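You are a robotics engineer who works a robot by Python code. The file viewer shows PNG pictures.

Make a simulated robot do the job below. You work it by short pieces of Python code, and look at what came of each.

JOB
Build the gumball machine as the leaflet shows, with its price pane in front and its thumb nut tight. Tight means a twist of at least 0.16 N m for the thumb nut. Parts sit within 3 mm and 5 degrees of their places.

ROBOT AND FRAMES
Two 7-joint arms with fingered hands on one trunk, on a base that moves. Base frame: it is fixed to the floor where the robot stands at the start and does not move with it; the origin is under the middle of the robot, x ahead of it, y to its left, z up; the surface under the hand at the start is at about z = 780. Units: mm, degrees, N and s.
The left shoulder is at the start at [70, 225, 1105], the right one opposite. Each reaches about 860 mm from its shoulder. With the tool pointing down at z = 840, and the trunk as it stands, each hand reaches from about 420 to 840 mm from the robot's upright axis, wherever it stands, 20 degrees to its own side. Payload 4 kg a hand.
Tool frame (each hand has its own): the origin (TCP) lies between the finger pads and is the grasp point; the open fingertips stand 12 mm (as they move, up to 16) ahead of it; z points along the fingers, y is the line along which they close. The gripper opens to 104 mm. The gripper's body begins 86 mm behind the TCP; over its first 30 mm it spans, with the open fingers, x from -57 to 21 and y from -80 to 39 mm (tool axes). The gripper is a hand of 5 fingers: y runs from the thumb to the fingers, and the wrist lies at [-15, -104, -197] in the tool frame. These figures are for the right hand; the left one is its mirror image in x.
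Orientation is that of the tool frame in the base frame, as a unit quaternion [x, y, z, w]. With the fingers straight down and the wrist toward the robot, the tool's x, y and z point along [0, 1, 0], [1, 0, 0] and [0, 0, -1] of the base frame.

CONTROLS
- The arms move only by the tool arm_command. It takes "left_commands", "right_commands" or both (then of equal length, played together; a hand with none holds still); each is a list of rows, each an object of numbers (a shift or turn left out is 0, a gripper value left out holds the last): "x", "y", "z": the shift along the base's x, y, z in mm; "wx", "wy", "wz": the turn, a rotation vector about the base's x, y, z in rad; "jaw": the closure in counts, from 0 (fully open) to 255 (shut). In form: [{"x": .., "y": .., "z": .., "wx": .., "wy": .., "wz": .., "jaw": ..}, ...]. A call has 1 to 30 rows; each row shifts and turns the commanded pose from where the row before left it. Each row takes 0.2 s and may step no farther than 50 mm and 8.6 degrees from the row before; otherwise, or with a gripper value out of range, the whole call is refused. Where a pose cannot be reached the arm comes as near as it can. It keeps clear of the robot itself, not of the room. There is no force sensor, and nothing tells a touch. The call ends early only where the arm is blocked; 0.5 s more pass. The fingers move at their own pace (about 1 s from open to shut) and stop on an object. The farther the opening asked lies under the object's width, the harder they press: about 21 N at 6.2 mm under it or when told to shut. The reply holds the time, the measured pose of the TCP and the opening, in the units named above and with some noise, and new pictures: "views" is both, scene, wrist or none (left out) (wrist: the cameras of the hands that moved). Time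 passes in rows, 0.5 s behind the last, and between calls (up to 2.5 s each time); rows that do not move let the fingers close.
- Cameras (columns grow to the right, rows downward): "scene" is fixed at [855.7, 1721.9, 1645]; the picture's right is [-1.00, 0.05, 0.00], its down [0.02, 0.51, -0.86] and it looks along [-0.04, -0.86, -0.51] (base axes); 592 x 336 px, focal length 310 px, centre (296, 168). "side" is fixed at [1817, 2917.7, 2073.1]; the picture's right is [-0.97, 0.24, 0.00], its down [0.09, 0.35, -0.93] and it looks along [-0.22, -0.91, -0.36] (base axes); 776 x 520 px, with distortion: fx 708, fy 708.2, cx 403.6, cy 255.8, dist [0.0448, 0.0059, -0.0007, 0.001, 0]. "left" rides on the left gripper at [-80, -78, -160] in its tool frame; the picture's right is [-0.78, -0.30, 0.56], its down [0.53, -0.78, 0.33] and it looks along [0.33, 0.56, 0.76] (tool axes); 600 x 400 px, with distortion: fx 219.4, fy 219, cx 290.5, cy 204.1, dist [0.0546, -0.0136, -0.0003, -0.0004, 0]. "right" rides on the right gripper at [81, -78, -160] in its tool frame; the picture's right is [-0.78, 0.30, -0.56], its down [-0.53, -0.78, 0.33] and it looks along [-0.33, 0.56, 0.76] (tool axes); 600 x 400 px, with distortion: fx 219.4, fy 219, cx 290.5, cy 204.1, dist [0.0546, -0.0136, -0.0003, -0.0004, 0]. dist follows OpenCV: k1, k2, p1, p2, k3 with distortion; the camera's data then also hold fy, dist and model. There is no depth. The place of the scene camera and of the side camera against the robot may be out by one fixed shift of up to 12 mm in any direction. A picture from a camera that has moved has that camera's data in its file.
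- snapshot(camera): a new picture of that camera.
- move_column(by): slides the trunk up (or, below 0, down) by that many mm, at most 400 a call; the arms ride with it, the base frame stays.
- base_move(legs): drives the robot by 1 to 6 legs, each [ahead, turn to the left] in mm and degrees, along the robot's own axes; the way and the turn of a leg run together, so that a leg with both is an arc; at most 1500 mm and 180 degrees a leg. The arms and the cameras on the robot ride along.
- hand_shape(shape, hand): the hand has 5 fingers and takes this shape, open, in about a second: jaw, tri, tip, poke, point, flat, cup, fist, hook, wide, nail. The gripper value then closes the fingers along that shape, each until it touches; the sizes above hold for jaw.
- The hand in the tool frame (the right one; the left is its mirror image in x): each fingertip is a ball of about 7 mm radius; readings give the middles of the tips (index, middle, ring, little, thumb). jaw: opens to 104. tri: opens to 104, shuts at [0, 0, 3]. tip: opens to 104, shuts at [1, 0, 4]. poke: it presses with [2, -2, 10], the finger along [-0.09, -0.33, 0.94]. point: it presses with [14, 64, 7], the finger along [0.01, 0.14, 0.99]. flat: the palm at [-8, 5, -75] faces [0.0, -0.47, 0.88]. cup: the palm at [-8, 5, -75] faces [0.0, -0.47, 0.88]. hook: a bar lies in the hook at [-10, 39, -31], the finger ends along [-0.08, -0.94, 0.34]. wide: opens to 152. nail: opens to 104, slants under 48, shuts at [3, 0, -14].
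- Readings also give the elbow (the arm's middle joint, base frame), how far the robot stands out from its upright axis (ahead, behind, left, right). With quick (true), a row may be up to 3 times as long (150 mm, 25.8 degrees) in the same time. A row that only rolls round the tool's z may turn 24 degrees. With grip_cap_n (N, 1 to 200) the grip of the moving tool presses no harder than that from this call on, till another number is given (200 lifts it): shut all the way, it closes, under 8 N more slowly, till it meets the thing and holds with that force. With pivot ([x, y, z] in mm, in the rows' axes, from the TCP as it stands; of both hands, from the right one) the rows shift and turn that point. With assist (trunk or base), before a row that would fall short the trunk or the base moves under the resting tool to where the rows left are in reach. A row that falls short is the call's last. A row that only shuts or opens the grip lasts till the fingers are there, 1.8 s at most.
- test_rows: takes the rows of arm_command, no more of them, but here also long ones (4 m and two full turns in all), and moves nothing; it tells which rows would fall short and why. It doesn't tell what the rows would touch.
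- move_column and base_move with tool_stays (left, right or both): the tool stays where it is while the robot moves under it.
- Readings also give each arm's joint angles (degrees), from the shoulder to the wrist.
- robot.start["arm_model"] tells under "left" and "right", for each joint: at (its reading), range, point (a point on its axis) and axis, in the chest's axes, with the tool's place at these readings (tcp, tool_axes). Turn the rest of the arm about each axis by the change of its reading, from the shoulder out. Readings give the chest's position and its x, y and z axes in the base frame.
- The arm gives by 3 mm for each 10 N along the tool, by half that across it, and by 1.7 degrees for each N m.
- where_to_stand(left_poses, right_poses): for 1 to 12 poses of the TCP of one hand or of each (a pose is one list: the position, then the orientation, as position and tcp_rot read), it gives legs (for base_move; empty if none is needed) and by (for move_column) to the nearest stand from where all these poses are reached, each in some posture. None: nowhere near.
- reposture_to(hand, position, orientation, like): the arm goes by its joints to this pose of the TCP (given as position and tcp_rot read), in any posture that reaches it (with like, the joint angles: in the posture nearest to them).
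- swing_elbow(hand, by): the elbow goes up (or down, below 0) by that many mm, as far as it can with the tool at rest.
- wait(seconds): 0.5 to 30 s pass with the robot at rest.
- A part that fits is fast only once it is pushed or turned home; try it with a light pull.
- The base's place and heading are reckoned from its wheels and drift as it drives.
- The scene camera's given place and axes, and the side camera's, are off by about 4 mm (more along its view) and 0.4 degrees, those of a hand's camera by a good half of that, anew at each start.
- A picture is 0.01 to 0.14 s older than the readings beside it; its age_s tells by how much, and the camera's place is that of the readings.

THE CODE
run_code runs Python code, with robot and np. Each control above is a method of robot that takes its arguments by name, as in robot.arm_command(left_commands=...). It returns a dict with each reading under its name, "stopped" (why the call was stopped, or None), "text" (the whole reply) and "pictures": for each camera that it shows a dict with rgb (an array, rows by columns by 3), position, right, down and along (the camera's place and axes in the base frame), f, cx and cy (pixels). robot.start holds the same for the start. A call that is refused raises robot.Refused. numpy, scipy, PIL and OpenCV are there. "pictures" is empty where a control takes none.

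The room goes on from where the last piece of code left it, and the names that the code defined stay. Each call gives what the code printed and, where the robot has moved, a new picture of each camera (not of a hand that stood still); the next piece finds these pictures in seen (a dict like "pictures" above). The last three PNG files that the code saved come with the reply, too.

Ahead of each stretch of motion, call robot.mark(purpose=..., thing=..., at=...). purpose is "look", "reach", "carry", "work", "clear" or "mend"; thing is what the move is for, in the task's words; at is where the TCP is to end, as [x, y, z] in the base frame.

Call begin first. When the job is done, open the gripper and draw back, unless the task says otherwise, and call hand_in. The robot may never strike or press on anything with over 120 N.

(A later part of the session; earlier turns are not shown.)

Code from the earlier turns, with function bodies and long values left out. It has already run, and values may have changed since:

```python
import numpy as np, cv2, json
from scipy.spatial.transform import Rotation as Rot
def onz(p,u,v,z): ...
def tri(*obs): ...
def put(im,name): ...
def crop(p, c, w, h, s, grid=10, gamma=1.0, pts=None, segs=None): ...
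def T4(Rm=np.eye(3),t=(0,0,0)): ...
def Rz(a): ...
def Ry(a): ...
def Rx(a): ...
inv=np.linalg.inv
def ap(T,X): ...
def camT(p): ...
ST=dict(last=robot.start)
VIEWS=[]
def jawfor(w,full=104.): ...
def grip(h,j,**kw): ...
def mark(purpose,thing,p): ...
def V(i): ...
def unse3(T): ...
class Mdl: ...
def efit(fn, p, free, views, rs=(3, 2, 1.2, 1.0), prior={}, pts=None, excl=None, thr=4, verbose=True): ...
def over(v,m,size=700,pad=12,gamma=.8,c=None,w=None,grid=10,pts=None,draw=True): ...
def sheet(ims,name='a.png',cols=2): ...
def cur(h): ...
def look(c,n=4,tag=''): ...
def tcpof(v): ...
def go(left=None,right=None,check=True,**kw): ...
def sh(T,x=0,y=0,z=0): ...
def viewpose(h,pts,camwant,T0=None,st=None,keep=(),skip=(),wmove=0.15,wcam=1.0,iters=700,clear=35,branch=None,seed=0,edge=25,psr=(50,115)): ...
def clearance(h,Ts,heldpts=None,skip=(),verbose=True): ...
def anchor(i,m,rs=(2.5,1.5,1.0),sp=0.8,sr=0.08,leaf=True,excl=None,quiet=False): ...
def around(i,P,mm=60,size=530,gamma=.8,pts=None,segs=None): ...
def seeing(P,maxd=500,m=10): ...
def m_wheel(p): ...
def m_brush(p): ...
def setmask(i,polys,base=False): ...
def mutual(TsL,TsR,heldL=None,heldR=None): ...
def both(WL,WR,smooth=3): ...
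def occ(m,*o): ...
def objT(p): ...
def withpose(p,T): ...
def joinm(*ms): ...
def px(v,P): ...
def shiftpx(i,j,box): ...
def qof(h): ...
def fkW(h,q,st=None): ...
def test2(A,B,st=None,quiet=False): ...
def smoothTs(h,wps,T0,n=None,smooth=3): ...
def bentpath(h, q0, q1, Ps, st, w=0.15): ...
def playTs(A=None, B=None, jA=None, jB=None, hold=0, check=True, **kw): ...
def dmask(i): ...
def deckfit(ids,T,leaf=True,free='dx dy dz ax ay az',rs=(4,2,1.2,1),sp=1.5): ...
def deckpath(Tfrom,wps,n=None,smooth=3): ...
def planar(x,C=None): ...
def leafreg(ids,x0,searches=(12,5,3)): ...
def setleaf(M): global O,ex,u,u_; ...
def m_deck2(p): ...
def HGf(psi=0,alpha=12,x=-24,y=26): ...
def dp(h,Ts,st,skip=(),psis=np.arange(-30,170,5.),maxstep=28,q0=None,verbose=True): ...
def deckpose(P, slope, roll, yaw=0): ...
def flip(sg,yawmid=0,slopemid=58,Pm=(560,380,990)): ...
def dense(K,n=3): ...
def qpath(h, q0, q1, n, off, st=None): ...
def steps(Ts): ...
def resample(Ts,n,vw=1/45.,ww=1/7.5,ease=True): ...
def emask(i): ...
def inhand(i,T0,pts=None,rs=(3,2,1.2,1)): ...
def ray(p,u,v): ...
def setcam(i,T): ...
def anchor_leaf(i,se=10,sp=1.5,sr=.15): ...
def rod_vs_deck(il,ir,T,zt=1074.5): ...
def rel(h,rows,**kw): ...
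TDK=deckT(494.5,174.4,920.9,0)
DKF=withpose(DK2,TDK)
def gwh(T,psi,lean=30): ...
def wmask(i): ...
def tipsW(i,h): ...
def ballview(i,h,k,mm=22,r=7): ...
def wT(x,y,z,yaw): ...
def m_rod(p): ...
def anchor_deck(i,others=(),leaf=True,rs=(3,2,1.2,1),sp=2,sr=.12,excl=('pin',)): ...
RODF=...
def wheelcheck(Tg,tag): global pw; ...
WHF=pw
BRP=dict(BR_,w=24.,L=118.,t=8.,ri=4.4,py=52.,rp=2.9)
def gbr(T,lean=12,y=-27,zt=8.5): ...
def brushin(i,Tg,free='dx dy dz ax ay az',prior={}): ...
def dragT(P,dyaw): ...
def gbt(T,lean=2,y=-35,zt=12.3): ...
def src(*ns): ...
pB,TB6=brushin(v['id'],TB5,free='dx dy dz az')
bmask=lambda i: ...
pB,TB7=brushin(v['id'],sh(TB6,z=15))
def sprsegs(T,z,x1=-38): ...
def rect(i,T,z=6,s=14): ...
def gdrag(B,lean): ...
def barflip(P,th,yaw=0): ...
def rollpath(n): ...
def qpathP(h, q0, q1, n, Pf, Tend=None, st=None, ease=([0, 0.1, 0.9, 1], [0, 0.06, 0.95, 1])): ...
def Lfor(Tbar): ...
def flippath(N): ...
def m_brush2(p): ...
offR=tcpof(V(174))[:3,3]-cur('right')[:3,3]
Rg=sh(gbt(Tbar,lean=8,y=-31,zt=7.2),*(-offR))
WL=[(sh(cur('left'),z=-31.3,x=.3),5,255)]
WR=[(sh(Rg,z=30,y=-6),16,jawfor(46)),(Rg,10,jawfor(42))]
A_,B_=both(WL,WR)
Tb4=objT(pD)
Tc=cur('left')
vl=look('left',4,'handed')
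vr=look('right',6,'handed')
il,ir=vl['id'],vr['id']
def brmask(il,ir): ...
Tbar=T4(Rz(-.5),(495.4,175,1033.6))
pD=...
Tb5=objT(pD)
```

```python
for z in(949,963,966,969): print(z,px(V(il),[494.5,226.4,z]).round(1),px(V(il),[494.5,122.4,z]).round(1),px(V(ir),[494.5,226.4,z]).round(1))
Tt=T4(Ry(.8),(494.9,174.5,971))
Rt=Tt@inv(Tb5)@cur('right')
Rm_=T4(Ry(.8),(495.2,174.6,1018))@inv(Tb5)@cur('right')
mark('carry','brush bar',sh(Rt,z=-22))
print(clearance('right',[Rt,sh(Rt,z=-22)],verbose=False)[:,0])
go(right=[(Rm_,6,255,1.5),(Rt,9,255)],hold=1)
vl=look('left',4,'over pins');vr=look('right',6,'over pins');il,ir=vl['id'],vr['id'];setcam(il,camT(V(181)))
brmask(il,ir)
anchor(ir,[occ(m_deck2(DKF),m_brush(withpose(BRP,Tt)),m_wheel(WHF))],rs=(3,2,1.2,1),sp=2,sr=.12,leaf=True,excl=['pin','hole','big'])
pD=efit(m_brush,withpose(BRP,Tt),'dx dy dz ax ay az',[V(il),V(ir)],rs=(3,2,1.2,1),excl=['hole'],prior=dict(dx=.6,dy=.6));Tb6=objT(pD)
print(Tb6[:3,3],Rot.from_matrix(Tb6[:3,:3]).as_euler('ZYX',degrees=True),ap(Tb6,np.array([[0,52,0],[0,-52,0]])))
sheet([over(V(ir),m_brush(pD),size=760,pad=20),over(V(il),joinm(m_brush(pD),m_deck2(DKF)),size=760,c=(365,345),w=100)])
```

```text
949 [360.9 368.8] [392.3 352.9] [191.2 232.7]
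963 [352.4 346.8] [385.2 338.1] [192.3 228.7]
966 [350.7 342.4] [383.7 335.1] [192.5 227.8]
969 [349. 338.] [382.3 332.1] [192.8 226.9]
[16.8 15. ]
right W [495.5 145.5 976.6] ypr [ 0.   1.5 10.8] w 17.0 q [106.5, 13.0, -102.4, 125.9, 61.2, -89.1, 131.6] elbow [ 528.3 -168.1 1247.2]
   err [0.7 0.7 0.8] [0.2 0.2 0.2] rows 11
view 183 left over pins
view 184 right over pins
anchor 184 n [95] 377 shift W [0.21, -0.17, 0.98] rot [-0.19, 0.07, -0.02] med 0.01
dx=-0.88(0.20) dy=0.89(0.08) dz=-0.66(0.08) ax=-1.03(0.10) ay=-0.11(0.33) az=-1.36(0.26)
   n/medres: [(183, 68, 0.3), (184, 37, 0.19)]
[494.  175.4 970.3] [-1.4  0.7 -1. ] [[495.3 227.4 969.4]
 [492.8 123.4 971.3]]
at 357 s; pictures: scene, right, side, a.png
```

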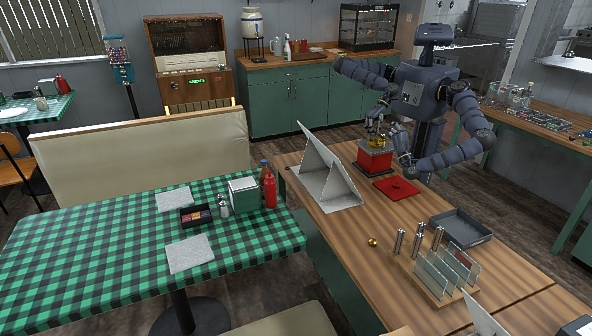

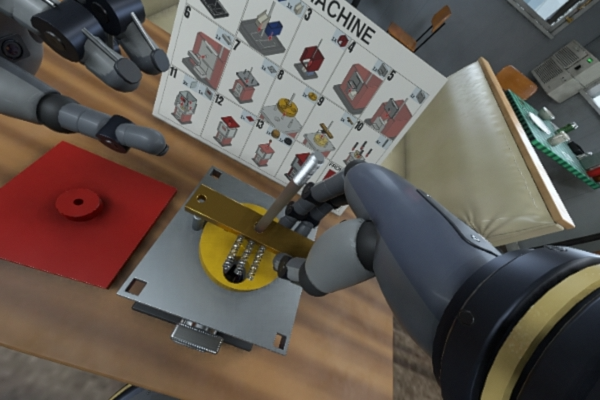

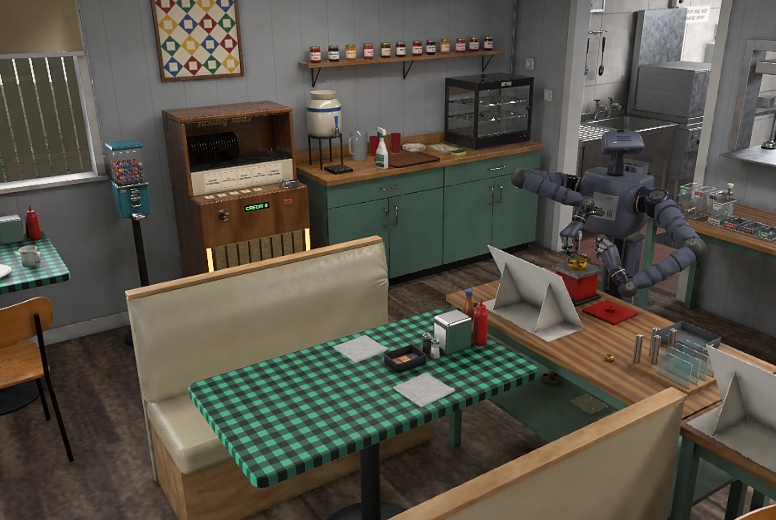

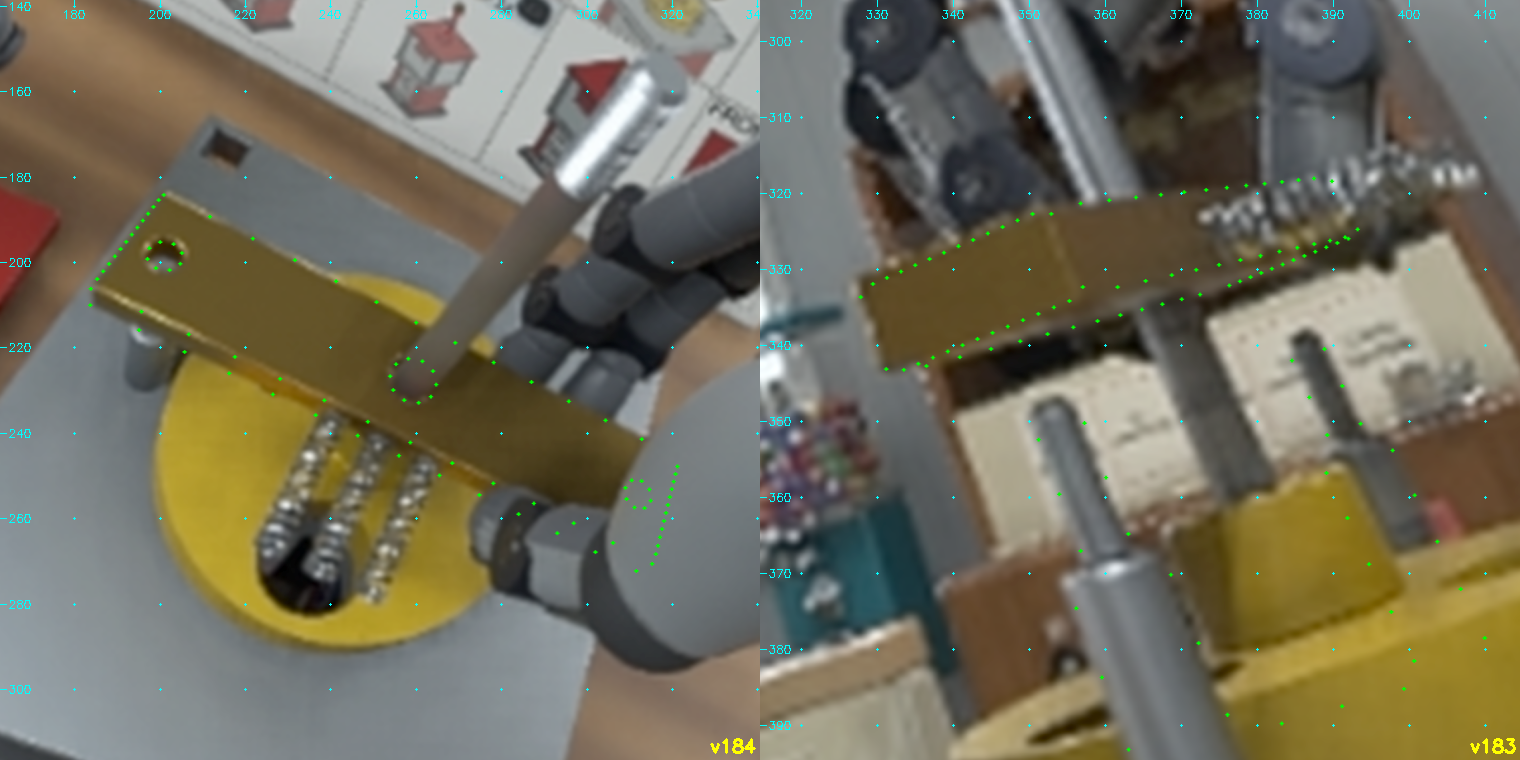

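```python
p_=efit(lambda p:occ(m_deck2(p),m_brush(pD),m_wheel(WHF)),DKF,'dx dy az',[V(ir)],rs=(2,1.2,1),excl=['pin','hole','big'])
p2=efit(m_brush,withpose(BRP,Tb6),'dx dy az',[V(ir)],rs=(2,1.2,1),excl=['hole']);T_=objT(p2);print(Rot.from_matrix(T_[:3,:3]).as_euler('ZYX',degrees=True),T_[:3,3])
def m_pins():
    m=Mdl();m.T=TDK.copy()
    for i in(-1,1):
        m.sil((0,i*52,30),(0,i*52,40),2.1,6,'p');m.sil((0,i*52,20 if i<0 else 8),(0,i*52,27),4.9,6,'q')
    m.sil((0.2,0.2,30),(0.2,0.2,46),4,8,'r');m.sil((0.4,0.3,62),(0.6,0.3,120),4,10,'r')
    return m.fin()
anchor(il,[m_pins()],rs=(2,1.2,1),sp=1.5,sr=.2,leaf=False)
pD=efit(m_brush,withpose(BRP,Tb6),'dx dy dz ax ay az',[V(il),V(ir)],rs=(2,1.2,1),excl=['hole'],prior=dict(dx=.6,dy=.6));Tb7=objT(pD)
print(Tb7[:3,3],Rot.from_matrix(Tb7[:3,:3]).as_euler('ZYX',degrees=True),ap(Tb7,np.array([[0,52,0],[0,-52,0]])))
sheet([over(V(il),joinm(m_brush(pD),m_pins()),size=760,c=(365,345),w=100)],cols=1)
```

```text
dx=-0.02(0.07) dy=0.06(0.07) az=0.08(0.06)
   n/medres: [(184, 95, 0.21)]
dx=-0.05(0.21) dy=-0.00(0.08) az=0.01(0.31)
   n/medres: [(184, 37, 0.17)]
[-1.4  0.7 -1. ] [494.  175.4 970.3]
anchor 183 n [77] 0 shift W [-1.37, -0.5, -0.12] rot [0.05, 0.11, 0.63] med 0.25
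dx=0.15(0.13) dy=0.02(0.07) dz=-0.18(0.07) ax=0.15(0.10) ay=-0.05(0.32) az=0.39(0.19)
   n/medres: [(183, 66, 0.29), (184, 38, 0.13)]
[494.2 175.4 970.2] [-1.   0.6 -0.9] [[495.1 227.4 969.4]
 [493.3 123.4 971. ]]
at 357 s; pictures: a.png
```

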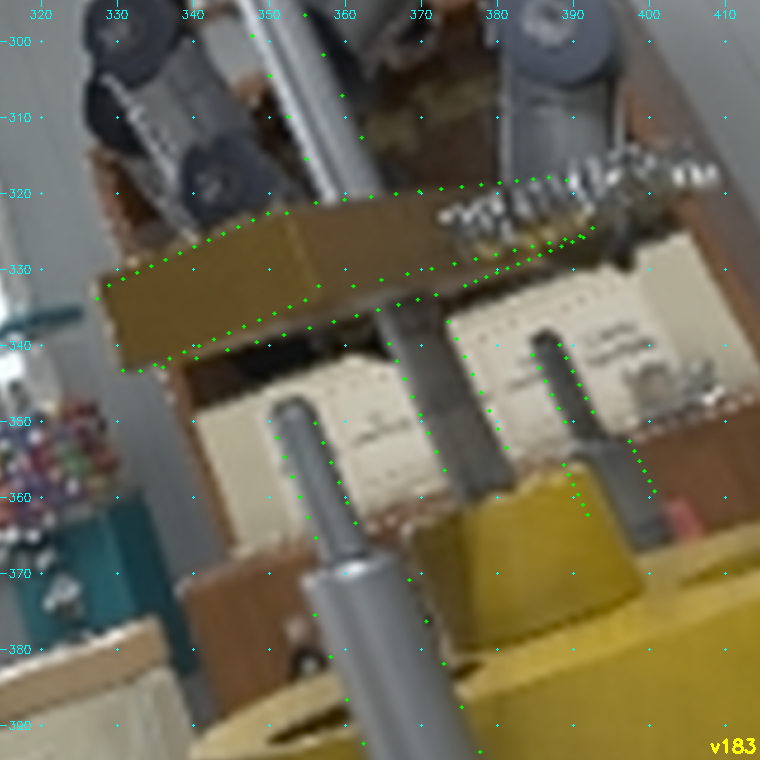

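```python
Tm=T4(Rz(-1.2)@Ry(.6)@Rx(-.9),(494.1,175.3,970.2))
Tc=cur('right');R1_=T4(Ry(.5),(494.5,174.5,965.5))@inv(Tm)@Tc
go(right=[(R1_,2.5,255,.6),(sh(R1_,z=-8),2.5,255)],hold=1)
vl=look('left',4,'on pins');vr=look('right',6,'on pins');il,ir=vl['id'],vr['id'];setcam(il,camT(V(183)))
print(shiftpx(184,ir,(186,186,230,215)),ST['last']['right_fingertips'])
sheet([crop(V(ir),(245,230),140,140,5.4),crop(V(il),(365,345),100,100,7.6)])
```

```text
right W [495.9 144.5 964. ] ypr [ 1.   1.8 11.4] w 17.1 q [105.0, 13.5, -104.0, 126.8, 58.0, -88.2, 132.2] elbow [ 530.7 -170.7 1240.9]
   err [-0.7 -0.1  0.5] [-0.3 -0.2 -0.3] rows 9
view 185 left on pins
view 186 right on pins
[0.31, -0.38, -1.94] [[9.0, 15.7, 4.2], [-9.1, 15.9, 3.9], [-26.1, -4.0, -64.9], [-37.8, -4.9, -71.1], [0.3, -18.1, 2.7]]
at 359 s; pictures: scene, right, side, a.png
```

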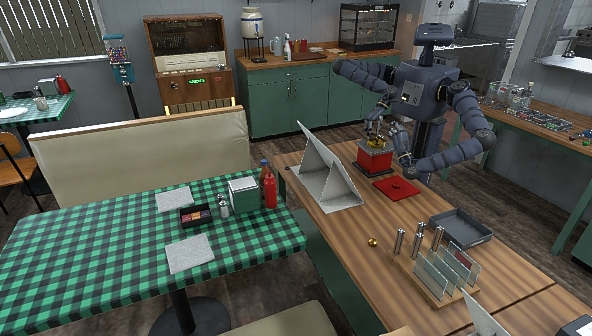

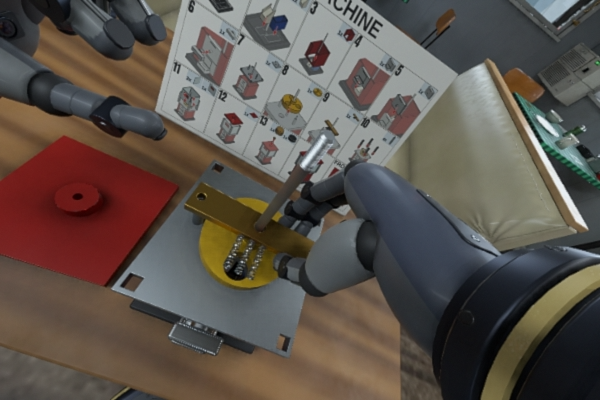

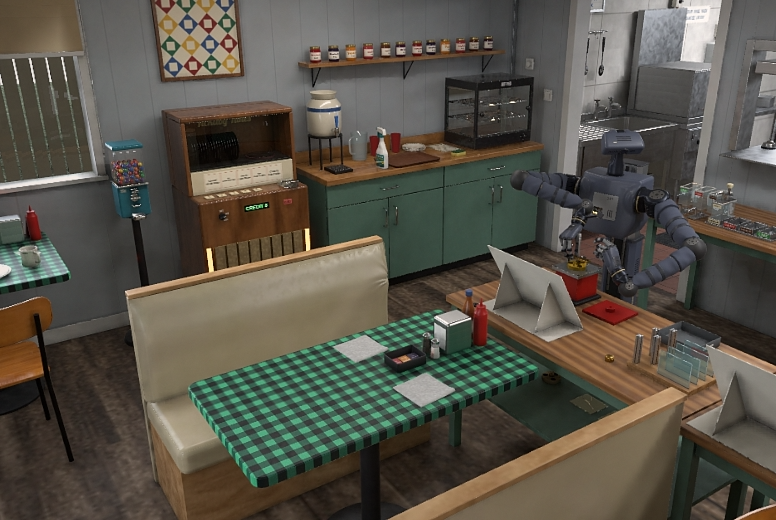

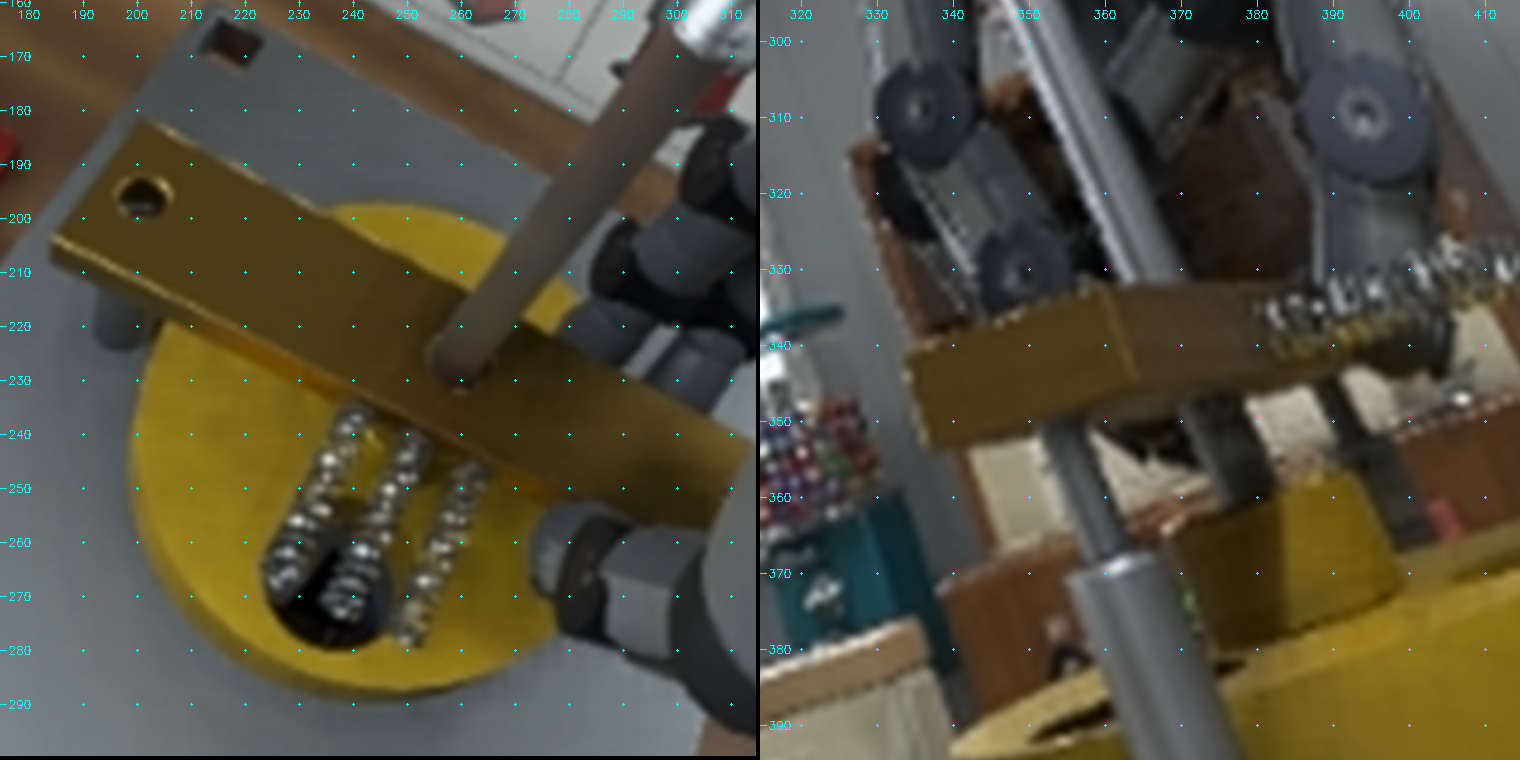

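```python
brmask(il,ir)
Tt=T4(t=(494.5,174.5,959))
anchor(ir,[occ(m_deck2(DKF),m_brush(withpose(BRP,Tt)),m_wheel(WHF))],rs=(3,2,1.2,1),sp=2,sr=.12,leaf=True,excl=['pin','hole','big'])
pD=efit(m_brush,withpose(BRP,Tt),'dx dy dz ax ay az',[V(il),V(ir)],rs=(4,3,2,1.2,1),excl=['hole'],prior=dict(dx=.6,dy=.6));Tb8=objT(pD)
print(Tb8[:3,3],Rot.from_matrix(Tb8[:3,:3]).as_euler('ZYX',degrees=True),ap(Tb8,np.array([[0,52,0],[0,-52,0]])))
sheet([over(V(ir),m_brush(pD),size=760,c=(203,198),w=44,pts=np.array([[494.5,226.4,963]])),over(V(il),joinm(m_brush(pD),m_pins()),size=760,c=(365,345),w=80)])
```

```text
anchor 186 n [91] 365 shift W [0.46, -0.63, 0.81] rot [-0.19, 0.01, -0.08] med 0.02
dx=-0.72(0.14) dy=0.12(0.07) dz=0.13(0.07) ax=2.50(0.09) ay=0.52(0.34) az=-0.25(0.18)
   n/medres: [(185, 64, 0.32), (186, 38, 0.2)]
[493.8 174.6 959.1] [-0.3  0.5  2.5] [[494.  226.6 961.4]
 [493.5 122.7 956.9]]
at 359 s; pictures: a.png
```

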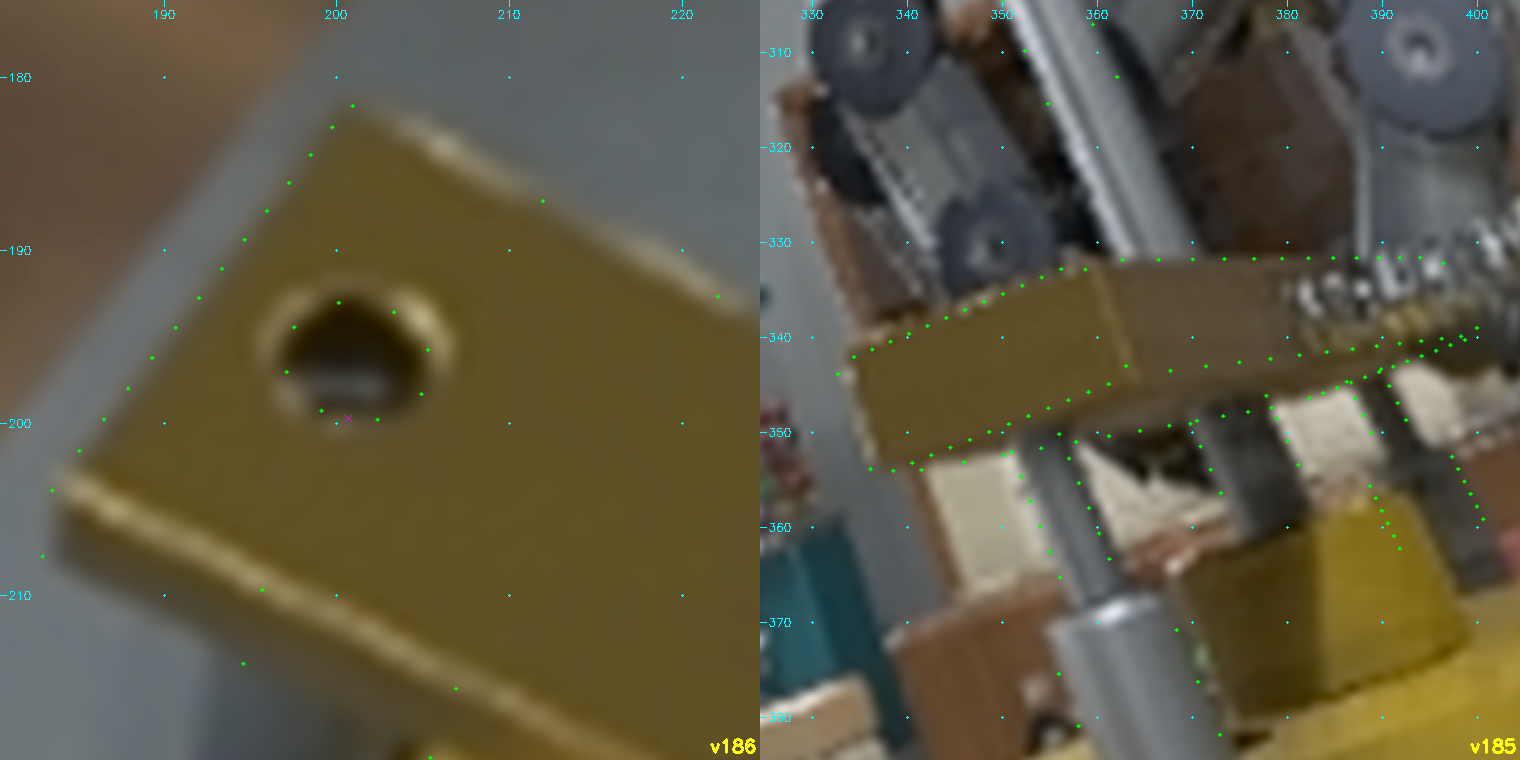

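```python
Tc=cur('right');Tq=T4(Ry(.5)@Rx(0.3),(494.6,174.5,955))@inv(Tb8)@Tc
go(right=[(Tq,2,255,1),(sh(Tq,z=-6),2,255)],hold=1)
vl=look('left',4,'seated');vr=look('right',6,'seated');il,ir=vl['id'],vr['id'];setcam(il,camT(V(183)))
brmask(il,ir);Tt=T4(t=(494.5,174.5,949.5))
anchor(ir,[occ(m_deck2(DKF),m_brush(withpose(BRP,Tt)),m_wheel(WHF))],rs=(3,2,1.2,1),sp=2,sr=.12,leaf=True,excl=['pin','hole','big'])
pD=efit(m_brush,withpose(BRP,Tt),'dx dy dz ax ay az',[V(il),V(ir)],rs=(4,3,2,1.2,1),excl=['hole'],prior=dict(dx=.6,dy=.6));Tb9=objT(pD)
print(Tb9[:3,3],Rot.from_matrix(Tb9[:3,:3]).as_euler('ZYX',degrees=True),ap(Tb9,np.array([[0,52,0],[0,-52,0]])))
sheet([over(V(ir),m_brush(pD),size=760,c=(245,230),w=140),over(V(il),joinm(m_brush(pD)),size=760,c=(372,355),w=80)])
```

```text
right W [496.  143.4 955.7] ypr [1.3 1.7 9.8] w 16.9 q [104.3, 12.7, -104.8, 125.8, 57.9, -88.3, 131.3] elbow [ 531.1 -165.9 1234.6]
   err [-0.8 -1.2  0.7] [0.6 0.2 0.1] rows 9
view 187 left seated
view 188 right seated
anchor 188 n [88] 343 shift W [0.85, 0.31, 0.73] rot [-0.17, 0.02, -0.0] med 0.01
dx=-0.10(0.15) dy=-0.13(0.07) dz=0.24(0.05) ax=0.14(0.05) ay=-1.68(0.35) az=-0.08(0.20)
   n/medres: [(187, 88, 0.3), (188, 35, 0.14)]
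[494.4 174.4 949.7] [-0.1 -1.7  0.1] [[494.5 226.4 949.9]
 [494.3 122.4 949.6]]
at 361 s; pictures: scene, right, side, a.png
```

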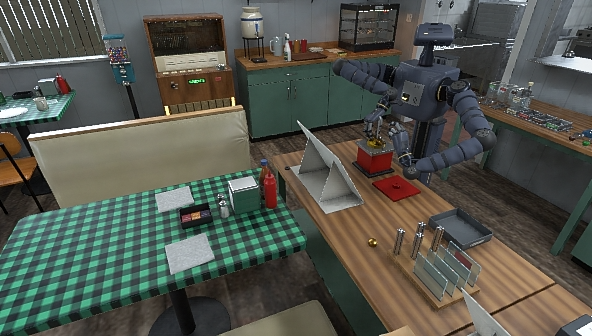

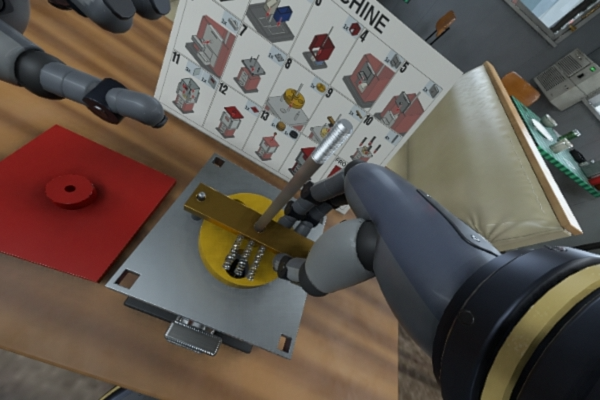

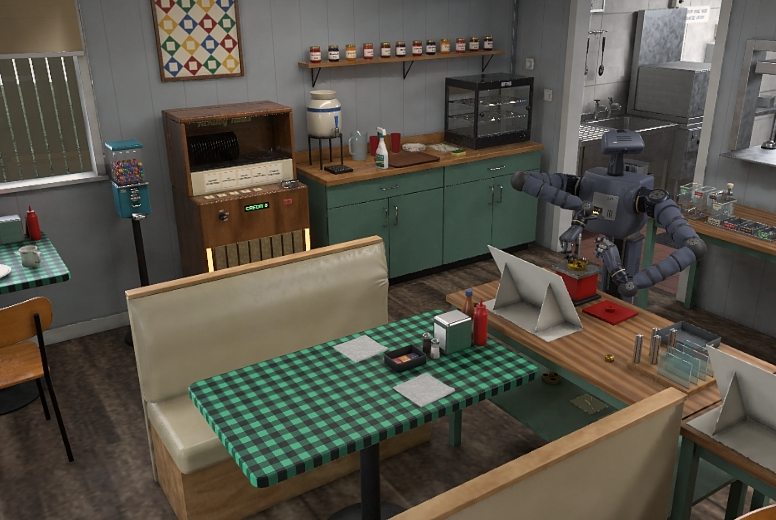

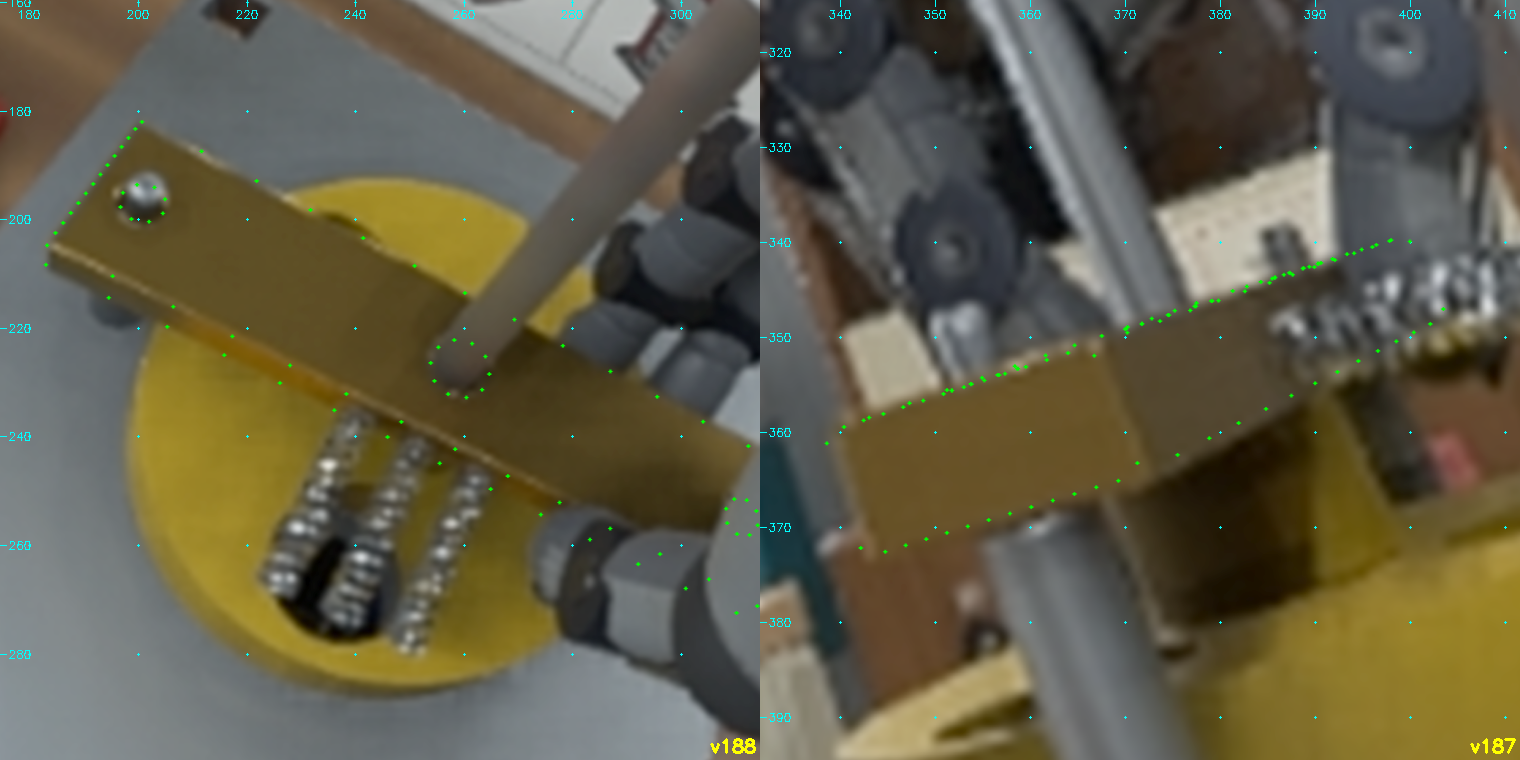

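```python
BRF=withpose(BRP,T4(t=(494.5,174.5,949.3)))
P=np.array([710,760,850.])
ids=seeing(P,maxd=700);print(ids)
for i in ids if isinstance(ids,list) else []:
    pass
```

```text
[(2, 621), (4, 507), (7, 507), (11, 575), (18, 627), (28, 470), (31, 404), (32, 320), (33, 324), (126, 431), (128, 419), (129, 419), (130, 417), (131, 415), (133, 416), (134, 421)]
at 361 s; pictures: none, as the robot has not moved
```

```python
sheet([around(i,[710,790,850.],130,size=600) for i in(31,32,33,128,131,134)],cols=3)
```

```text
at 361 s; pictures: a.png
```

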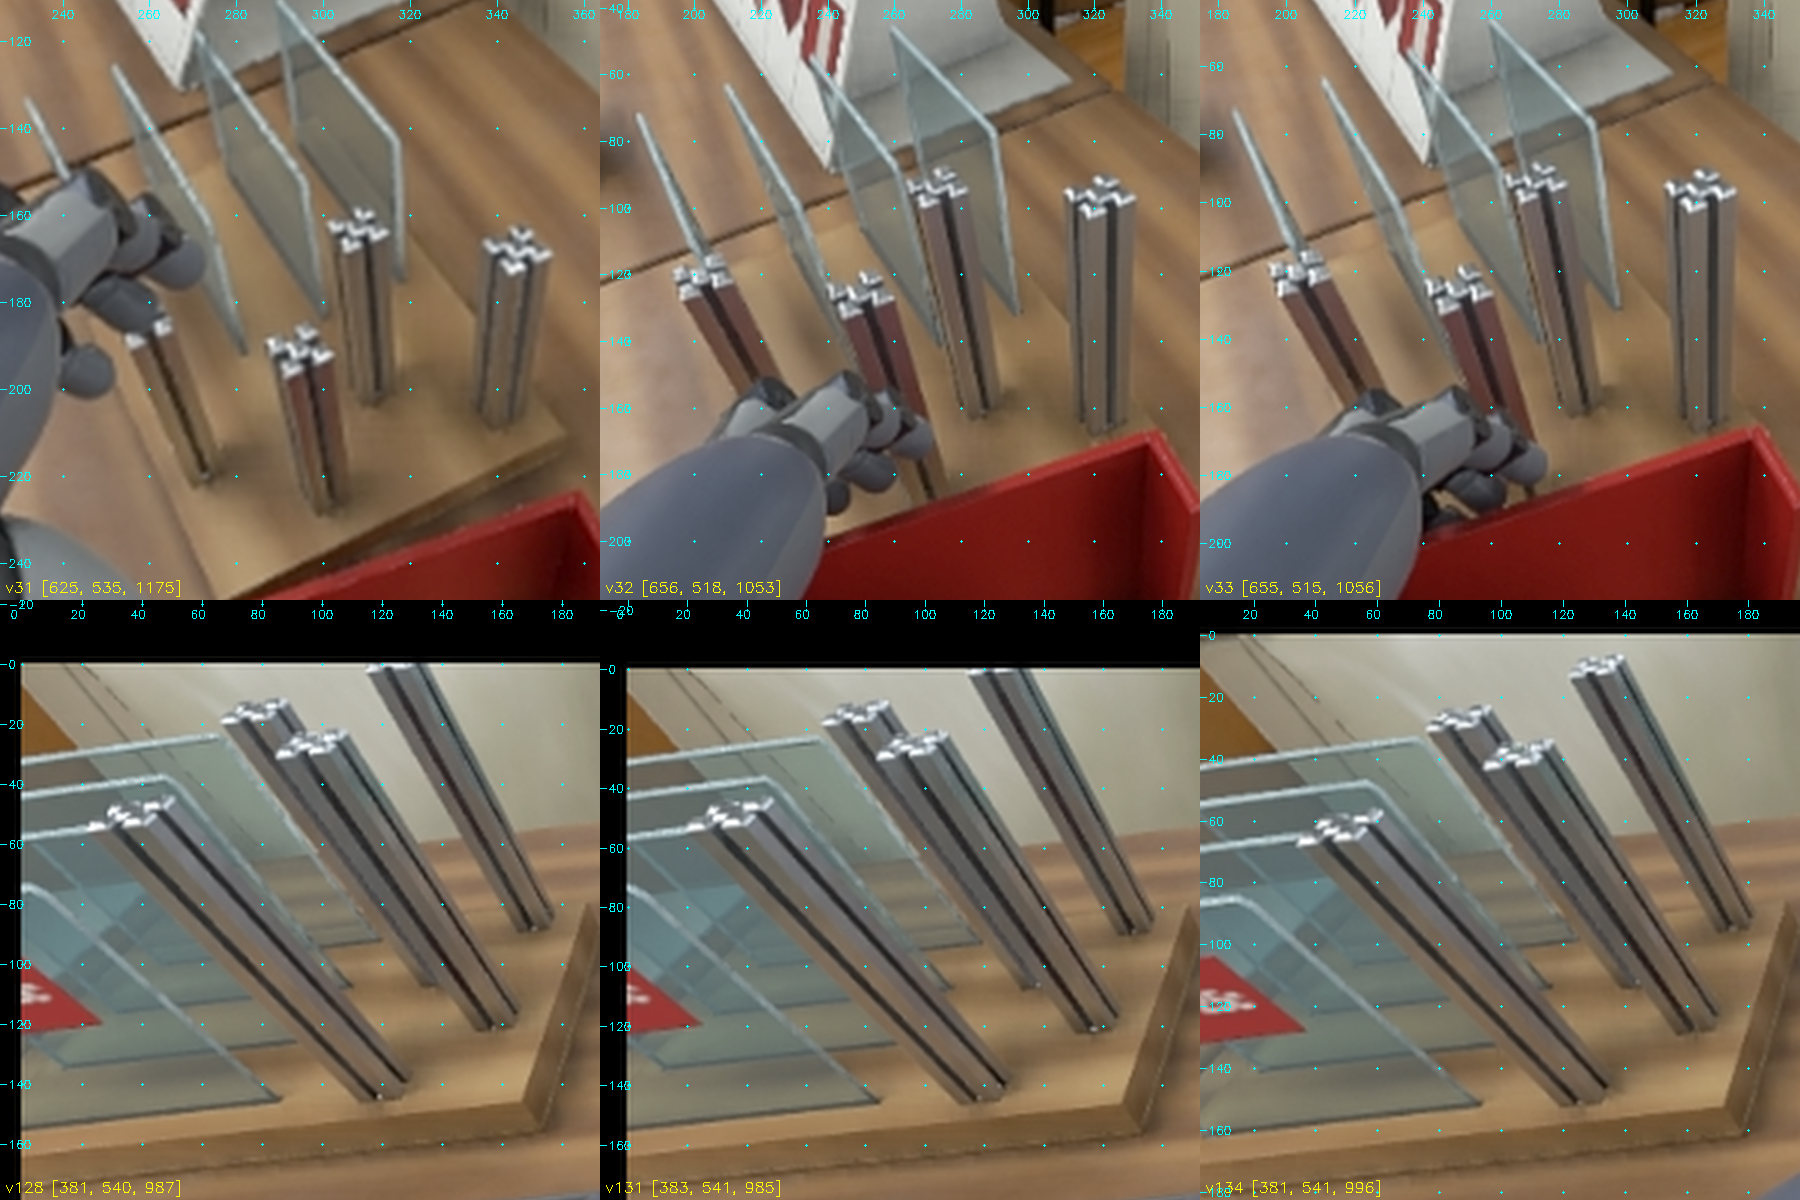

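```python
tops={'p1':{32:(203,120),33:(203,120),128:(56.5,50.5),131:(56.5,50),134:(49,62)},
'p2':{31:(294.5,191),32:(250,126),33:(251.5,125.5),128:(116.5,26.5),131:(117,26.5),134:(109,38)},
'p3':{31:(308,163.5),32:(273,94),33:(272,94.5),128:(98,16.5),131:(98,16),134:(90,28)},
'p4':{31:(344.5,168),32:(321.5,96.5),33:(321,96.5),134:(134,11.5)}}
PT={}
for k,o in tops.items():
    PT[k],r=tri(*[(V(i),*uv) for i,uv in o.items()]);print(k,PT[k],r)
def m_post(p):
    m=Mdl();m.T=objT(p);a=p['w']/2;H=p['H']
    m.box(-a,a,-a,a,0,H,3,12,bottom=False,tag='post')
    return m.fin()
ims=[]
for i in(32,134):
  for k in('p1','p2','p4'):
    ims.append(around(i,PT[k],22,size=450))
sheet(ims,cols=3)
sheet([around(i,[710,860,850.],110,size=750) for i in(32,134)],'b.png')
```

```text
p1 [642.2 757.1 908.1] [3.9, 5.6, 6.4, 7.9, 7.5]
p2 [685.2 716.1 909.2] [7.5, 3.5, 4.3, 8.9, 10.0, 6.2]
p3 [726.9 753.4 909.3] [7.8, 3.6, 5.4, 9.8, 10.7, 7.5]
p4 [772.9 725.6 906.4] [1.0, 0.2, 1.3, 2.5]
at 361 s; pictures: a.png, b.png
```

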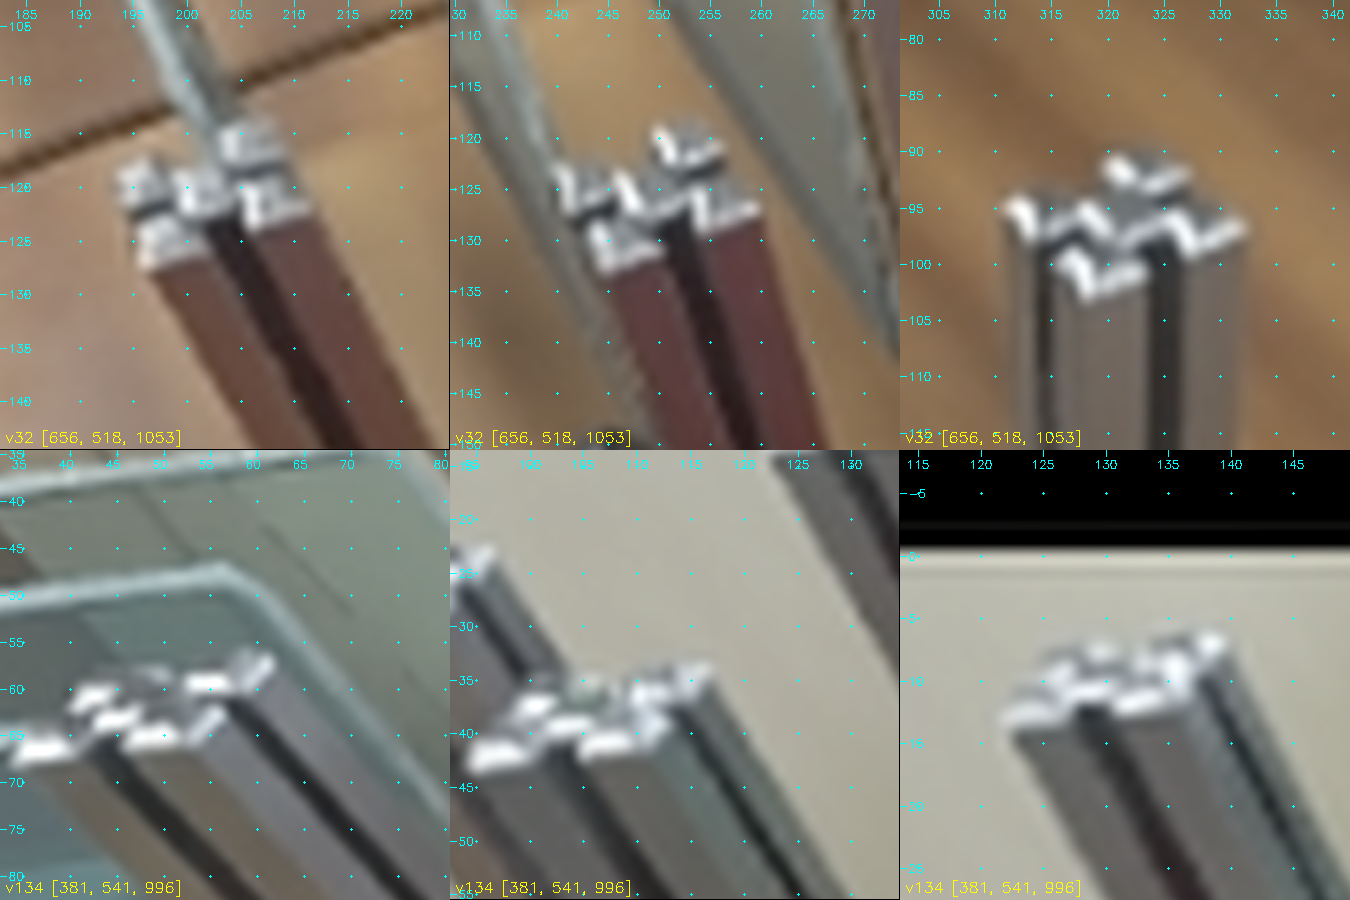

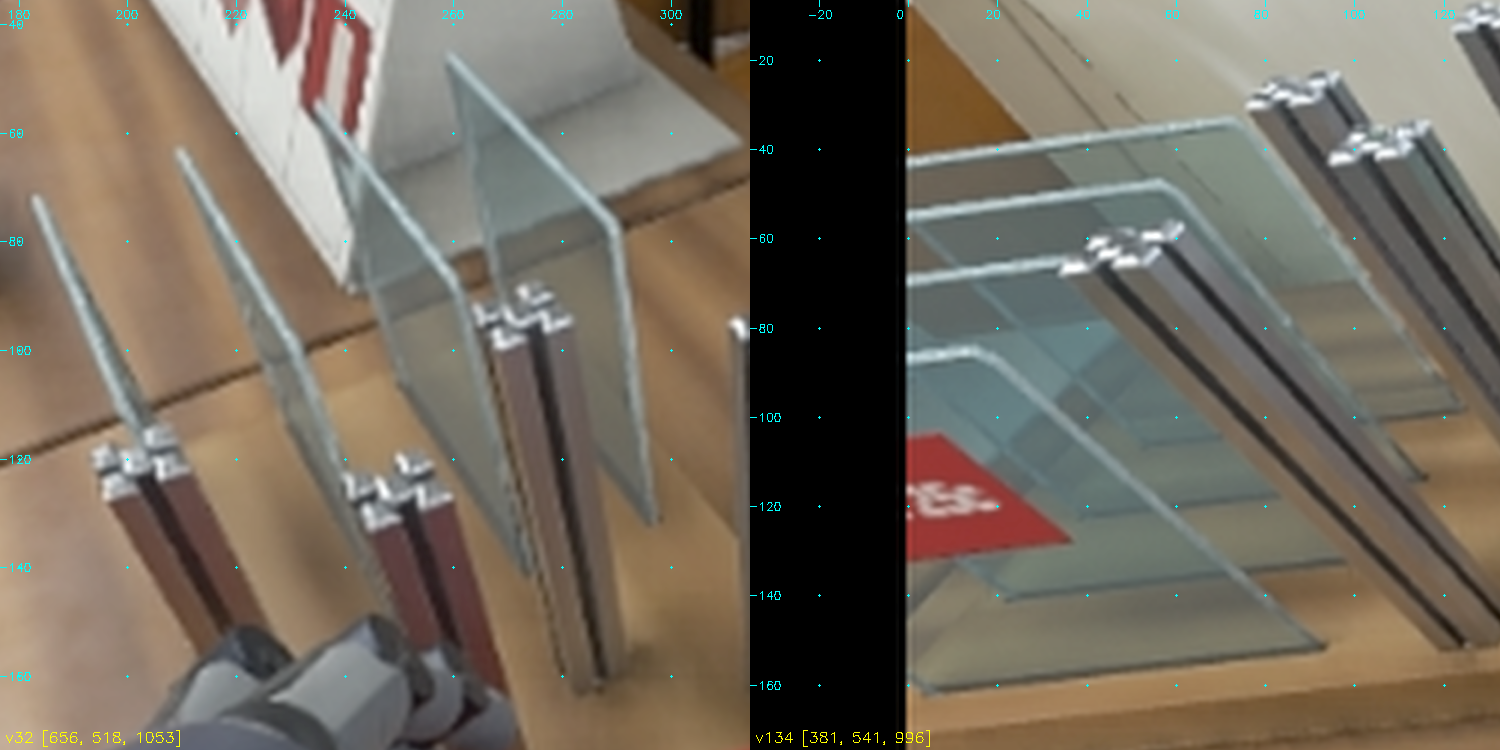

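```python
for k,o in tops.items():
    oo=[(V(i),*uv) for i,uv in o.items() if i<100]
    print(k,tri(*oo) if len(oo)>2 else None,[onz(*x,905).round(1).tolist() for x in oo],[onz(V(i),*uv,905).round(1).tolist() for i,uv in o.items() if i>100])
for i in(128,131,134,32): print(i,VIEWS[i]['stand'],VIEWS[i]['tag'],unse3(VIEWS[i].get('fix',np.eye(4))).round(2))
print(tri((V(31),341,209),(V(32),321,164),(V(33),322,164)))
sheet([V(i)['rgb'] for i in(28,31,32,134)])
```

```text
p1 None [[642.2, 769.9, 905.0], [640.0, 773.2, 905.0]] [[643.6, 751.5, 905.0], [641.3, 748.1, 905.0], [646.1, 770.5, 905.0]]
p2 (array([685.7, 727.8, 905.6]), [0.2, 0.4, 0.6]) [[685.6, 728.2, 905.0], [685.7, 727.8, 905.0], [686.3, 729.4, 905.0]] [[689.5, 709.4, 905.0], [685.9, 706.6, 905.0], [691.2, 726.7, 905.0]]
p3 (array([728.5, 765.4, 907.2]), [0.3, 1.1, 1.3]) [[729.8, 767.4, 905.0], [730.2, 767.8, 905.0], [728.6, 770.4, 905.0]] [[729.8, 745.1, 905.0], [727.4, 742.9, 905.0], [730.3, 764.0, 905.0]]
p4 (array([773.1, 726.8, 906.4]), [0.1, 0.5, 0.6]) [[774.0, 727.8, 905.0], [774.0, 727.9, 905.0], [774.2, 729.7, 905.0]] [[772.3, 723.3, 905.0]]
128 4 wheel gripped L [-1.  -0.9  0.3  0.1 -0.  -0.1]
131 4 wheel gripped L4 [-1.1 -0.3 -0.  -0.  -0.1 -0.1]
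134 4 wheel lifted [ 0.5  0.1  0.7 -0.  -0.  -0. ]
32 1 body pregrasp [-0.1  0.1  0.5 -0.   0.   0. ]
(array([760.9, 706.9, 821. ]), [0.3, 0.4, 0.6])
at 361 s; pictures: a.png
```

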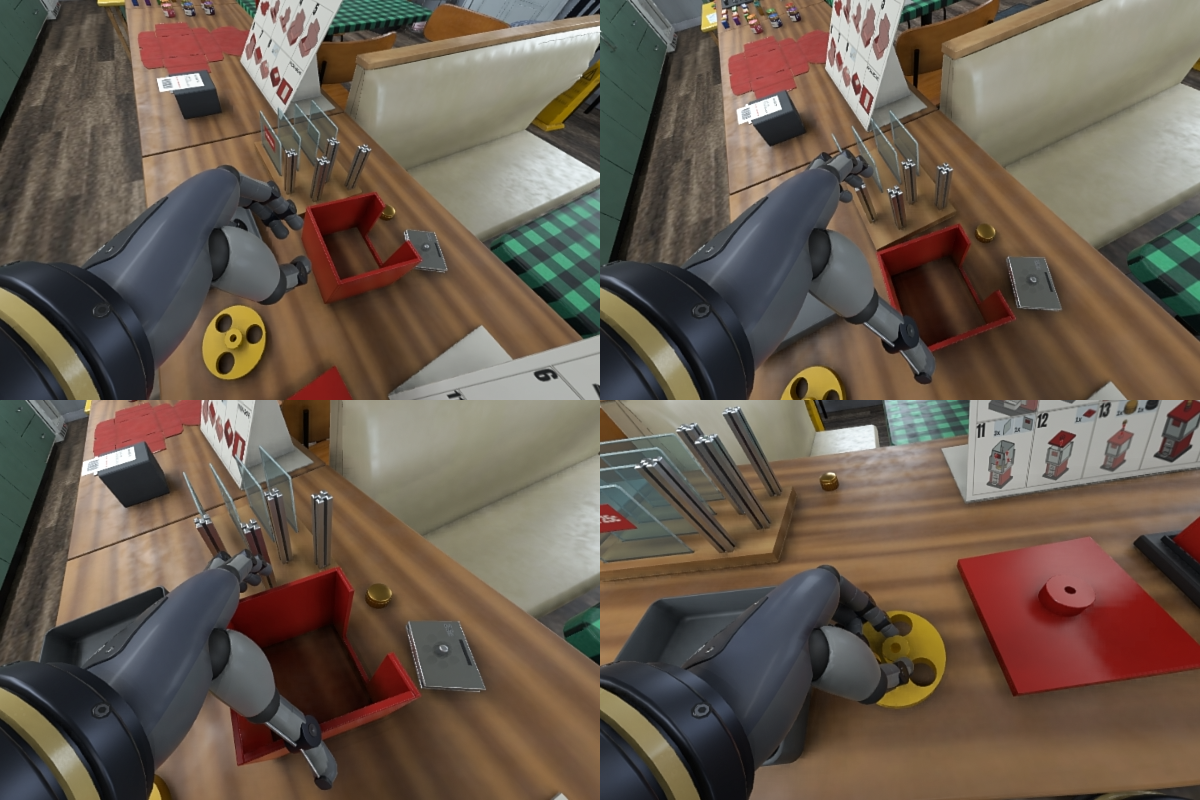

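```python
PT={'p1':(643,770),'p2':(686,728),'p3':(729,767),'p4':(773,727)}
setmask(32,[[(205,150),(225,145),(262,150),(275,175),(260,200),(150,200),(170,165)]],base=True);setmask(33,[[(205,152),(225,147),(262,152),(278,178),(260,200),(150,200),(170,165)]],base=True)
setmask(31,[[(220,150),(250,147),(273,165),(265,185),(255,205),(220,205)]],base=True)
def m_posts(p):
    ms=[]
    for k in PT:
        m=Mdl();m.T=T4(Rz(p['yaw']),(p[k+'x'],p[k+'y'],0));a=p['w']/2
        m.box(-a,a,-a,a,p['z0'],p['z1'],3,12,bottom=False,tag='post');ms.append(m.fin())
    for m in ms:
        for k in ms:
            if k is not m: m.occ.extend(k.occ[:1])
    return joinm(*ms)
p=dict(yaw=0,w=17,z0=794,z1=905.5,**{k+'x':v[0] for k,v in PT.items()},**{k+'y':v[1] for k,v in PT.items()})
def m_posts(p):
    m=Mdl();m.T=np.eye(4);ms=[]
    for k in PT:
        m=Mdl();m.T=T4(Rz(p['yaw']),(p[k+'x'],p[k+'y'],0));a=p['w']/2
        m.box(-a,a,-a,a,p['z0'],p['z1'],3,12,bottom=False,tag='post');ms.append(m.fin())
    j=joinm(*ms);j.tags=ms[0].tags;return j
PP_=efit(m_posts,p,'yaw w z1 p1x p1y p2x p2y p3x p3y p4x p4y',[V(i) for i in(31,32,33,134)],rs=(2,1.5,1))
sheet([over(V(i),m_posts(PP_),size=750) for i in(32,134)])
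```

```text
yaw=-1.56(0.29) w=17.59(0.06) z1=906.19(0.07) p1x=640.96(0.10) p1y=766.92(0.14) p2x=684.94(0.10) p2y=726.94(0.12) p3x=729.39(0.09) p3y=767.12(0.18) p4x=773.21(0.13) p4y=726.99(0.14)
   n/medres: [(31, 166, 0.19), (32, 131, 0.28), (33, 131, 0.27), (134, 154, 0.14)]
at 361 s; pictures: a.png
```

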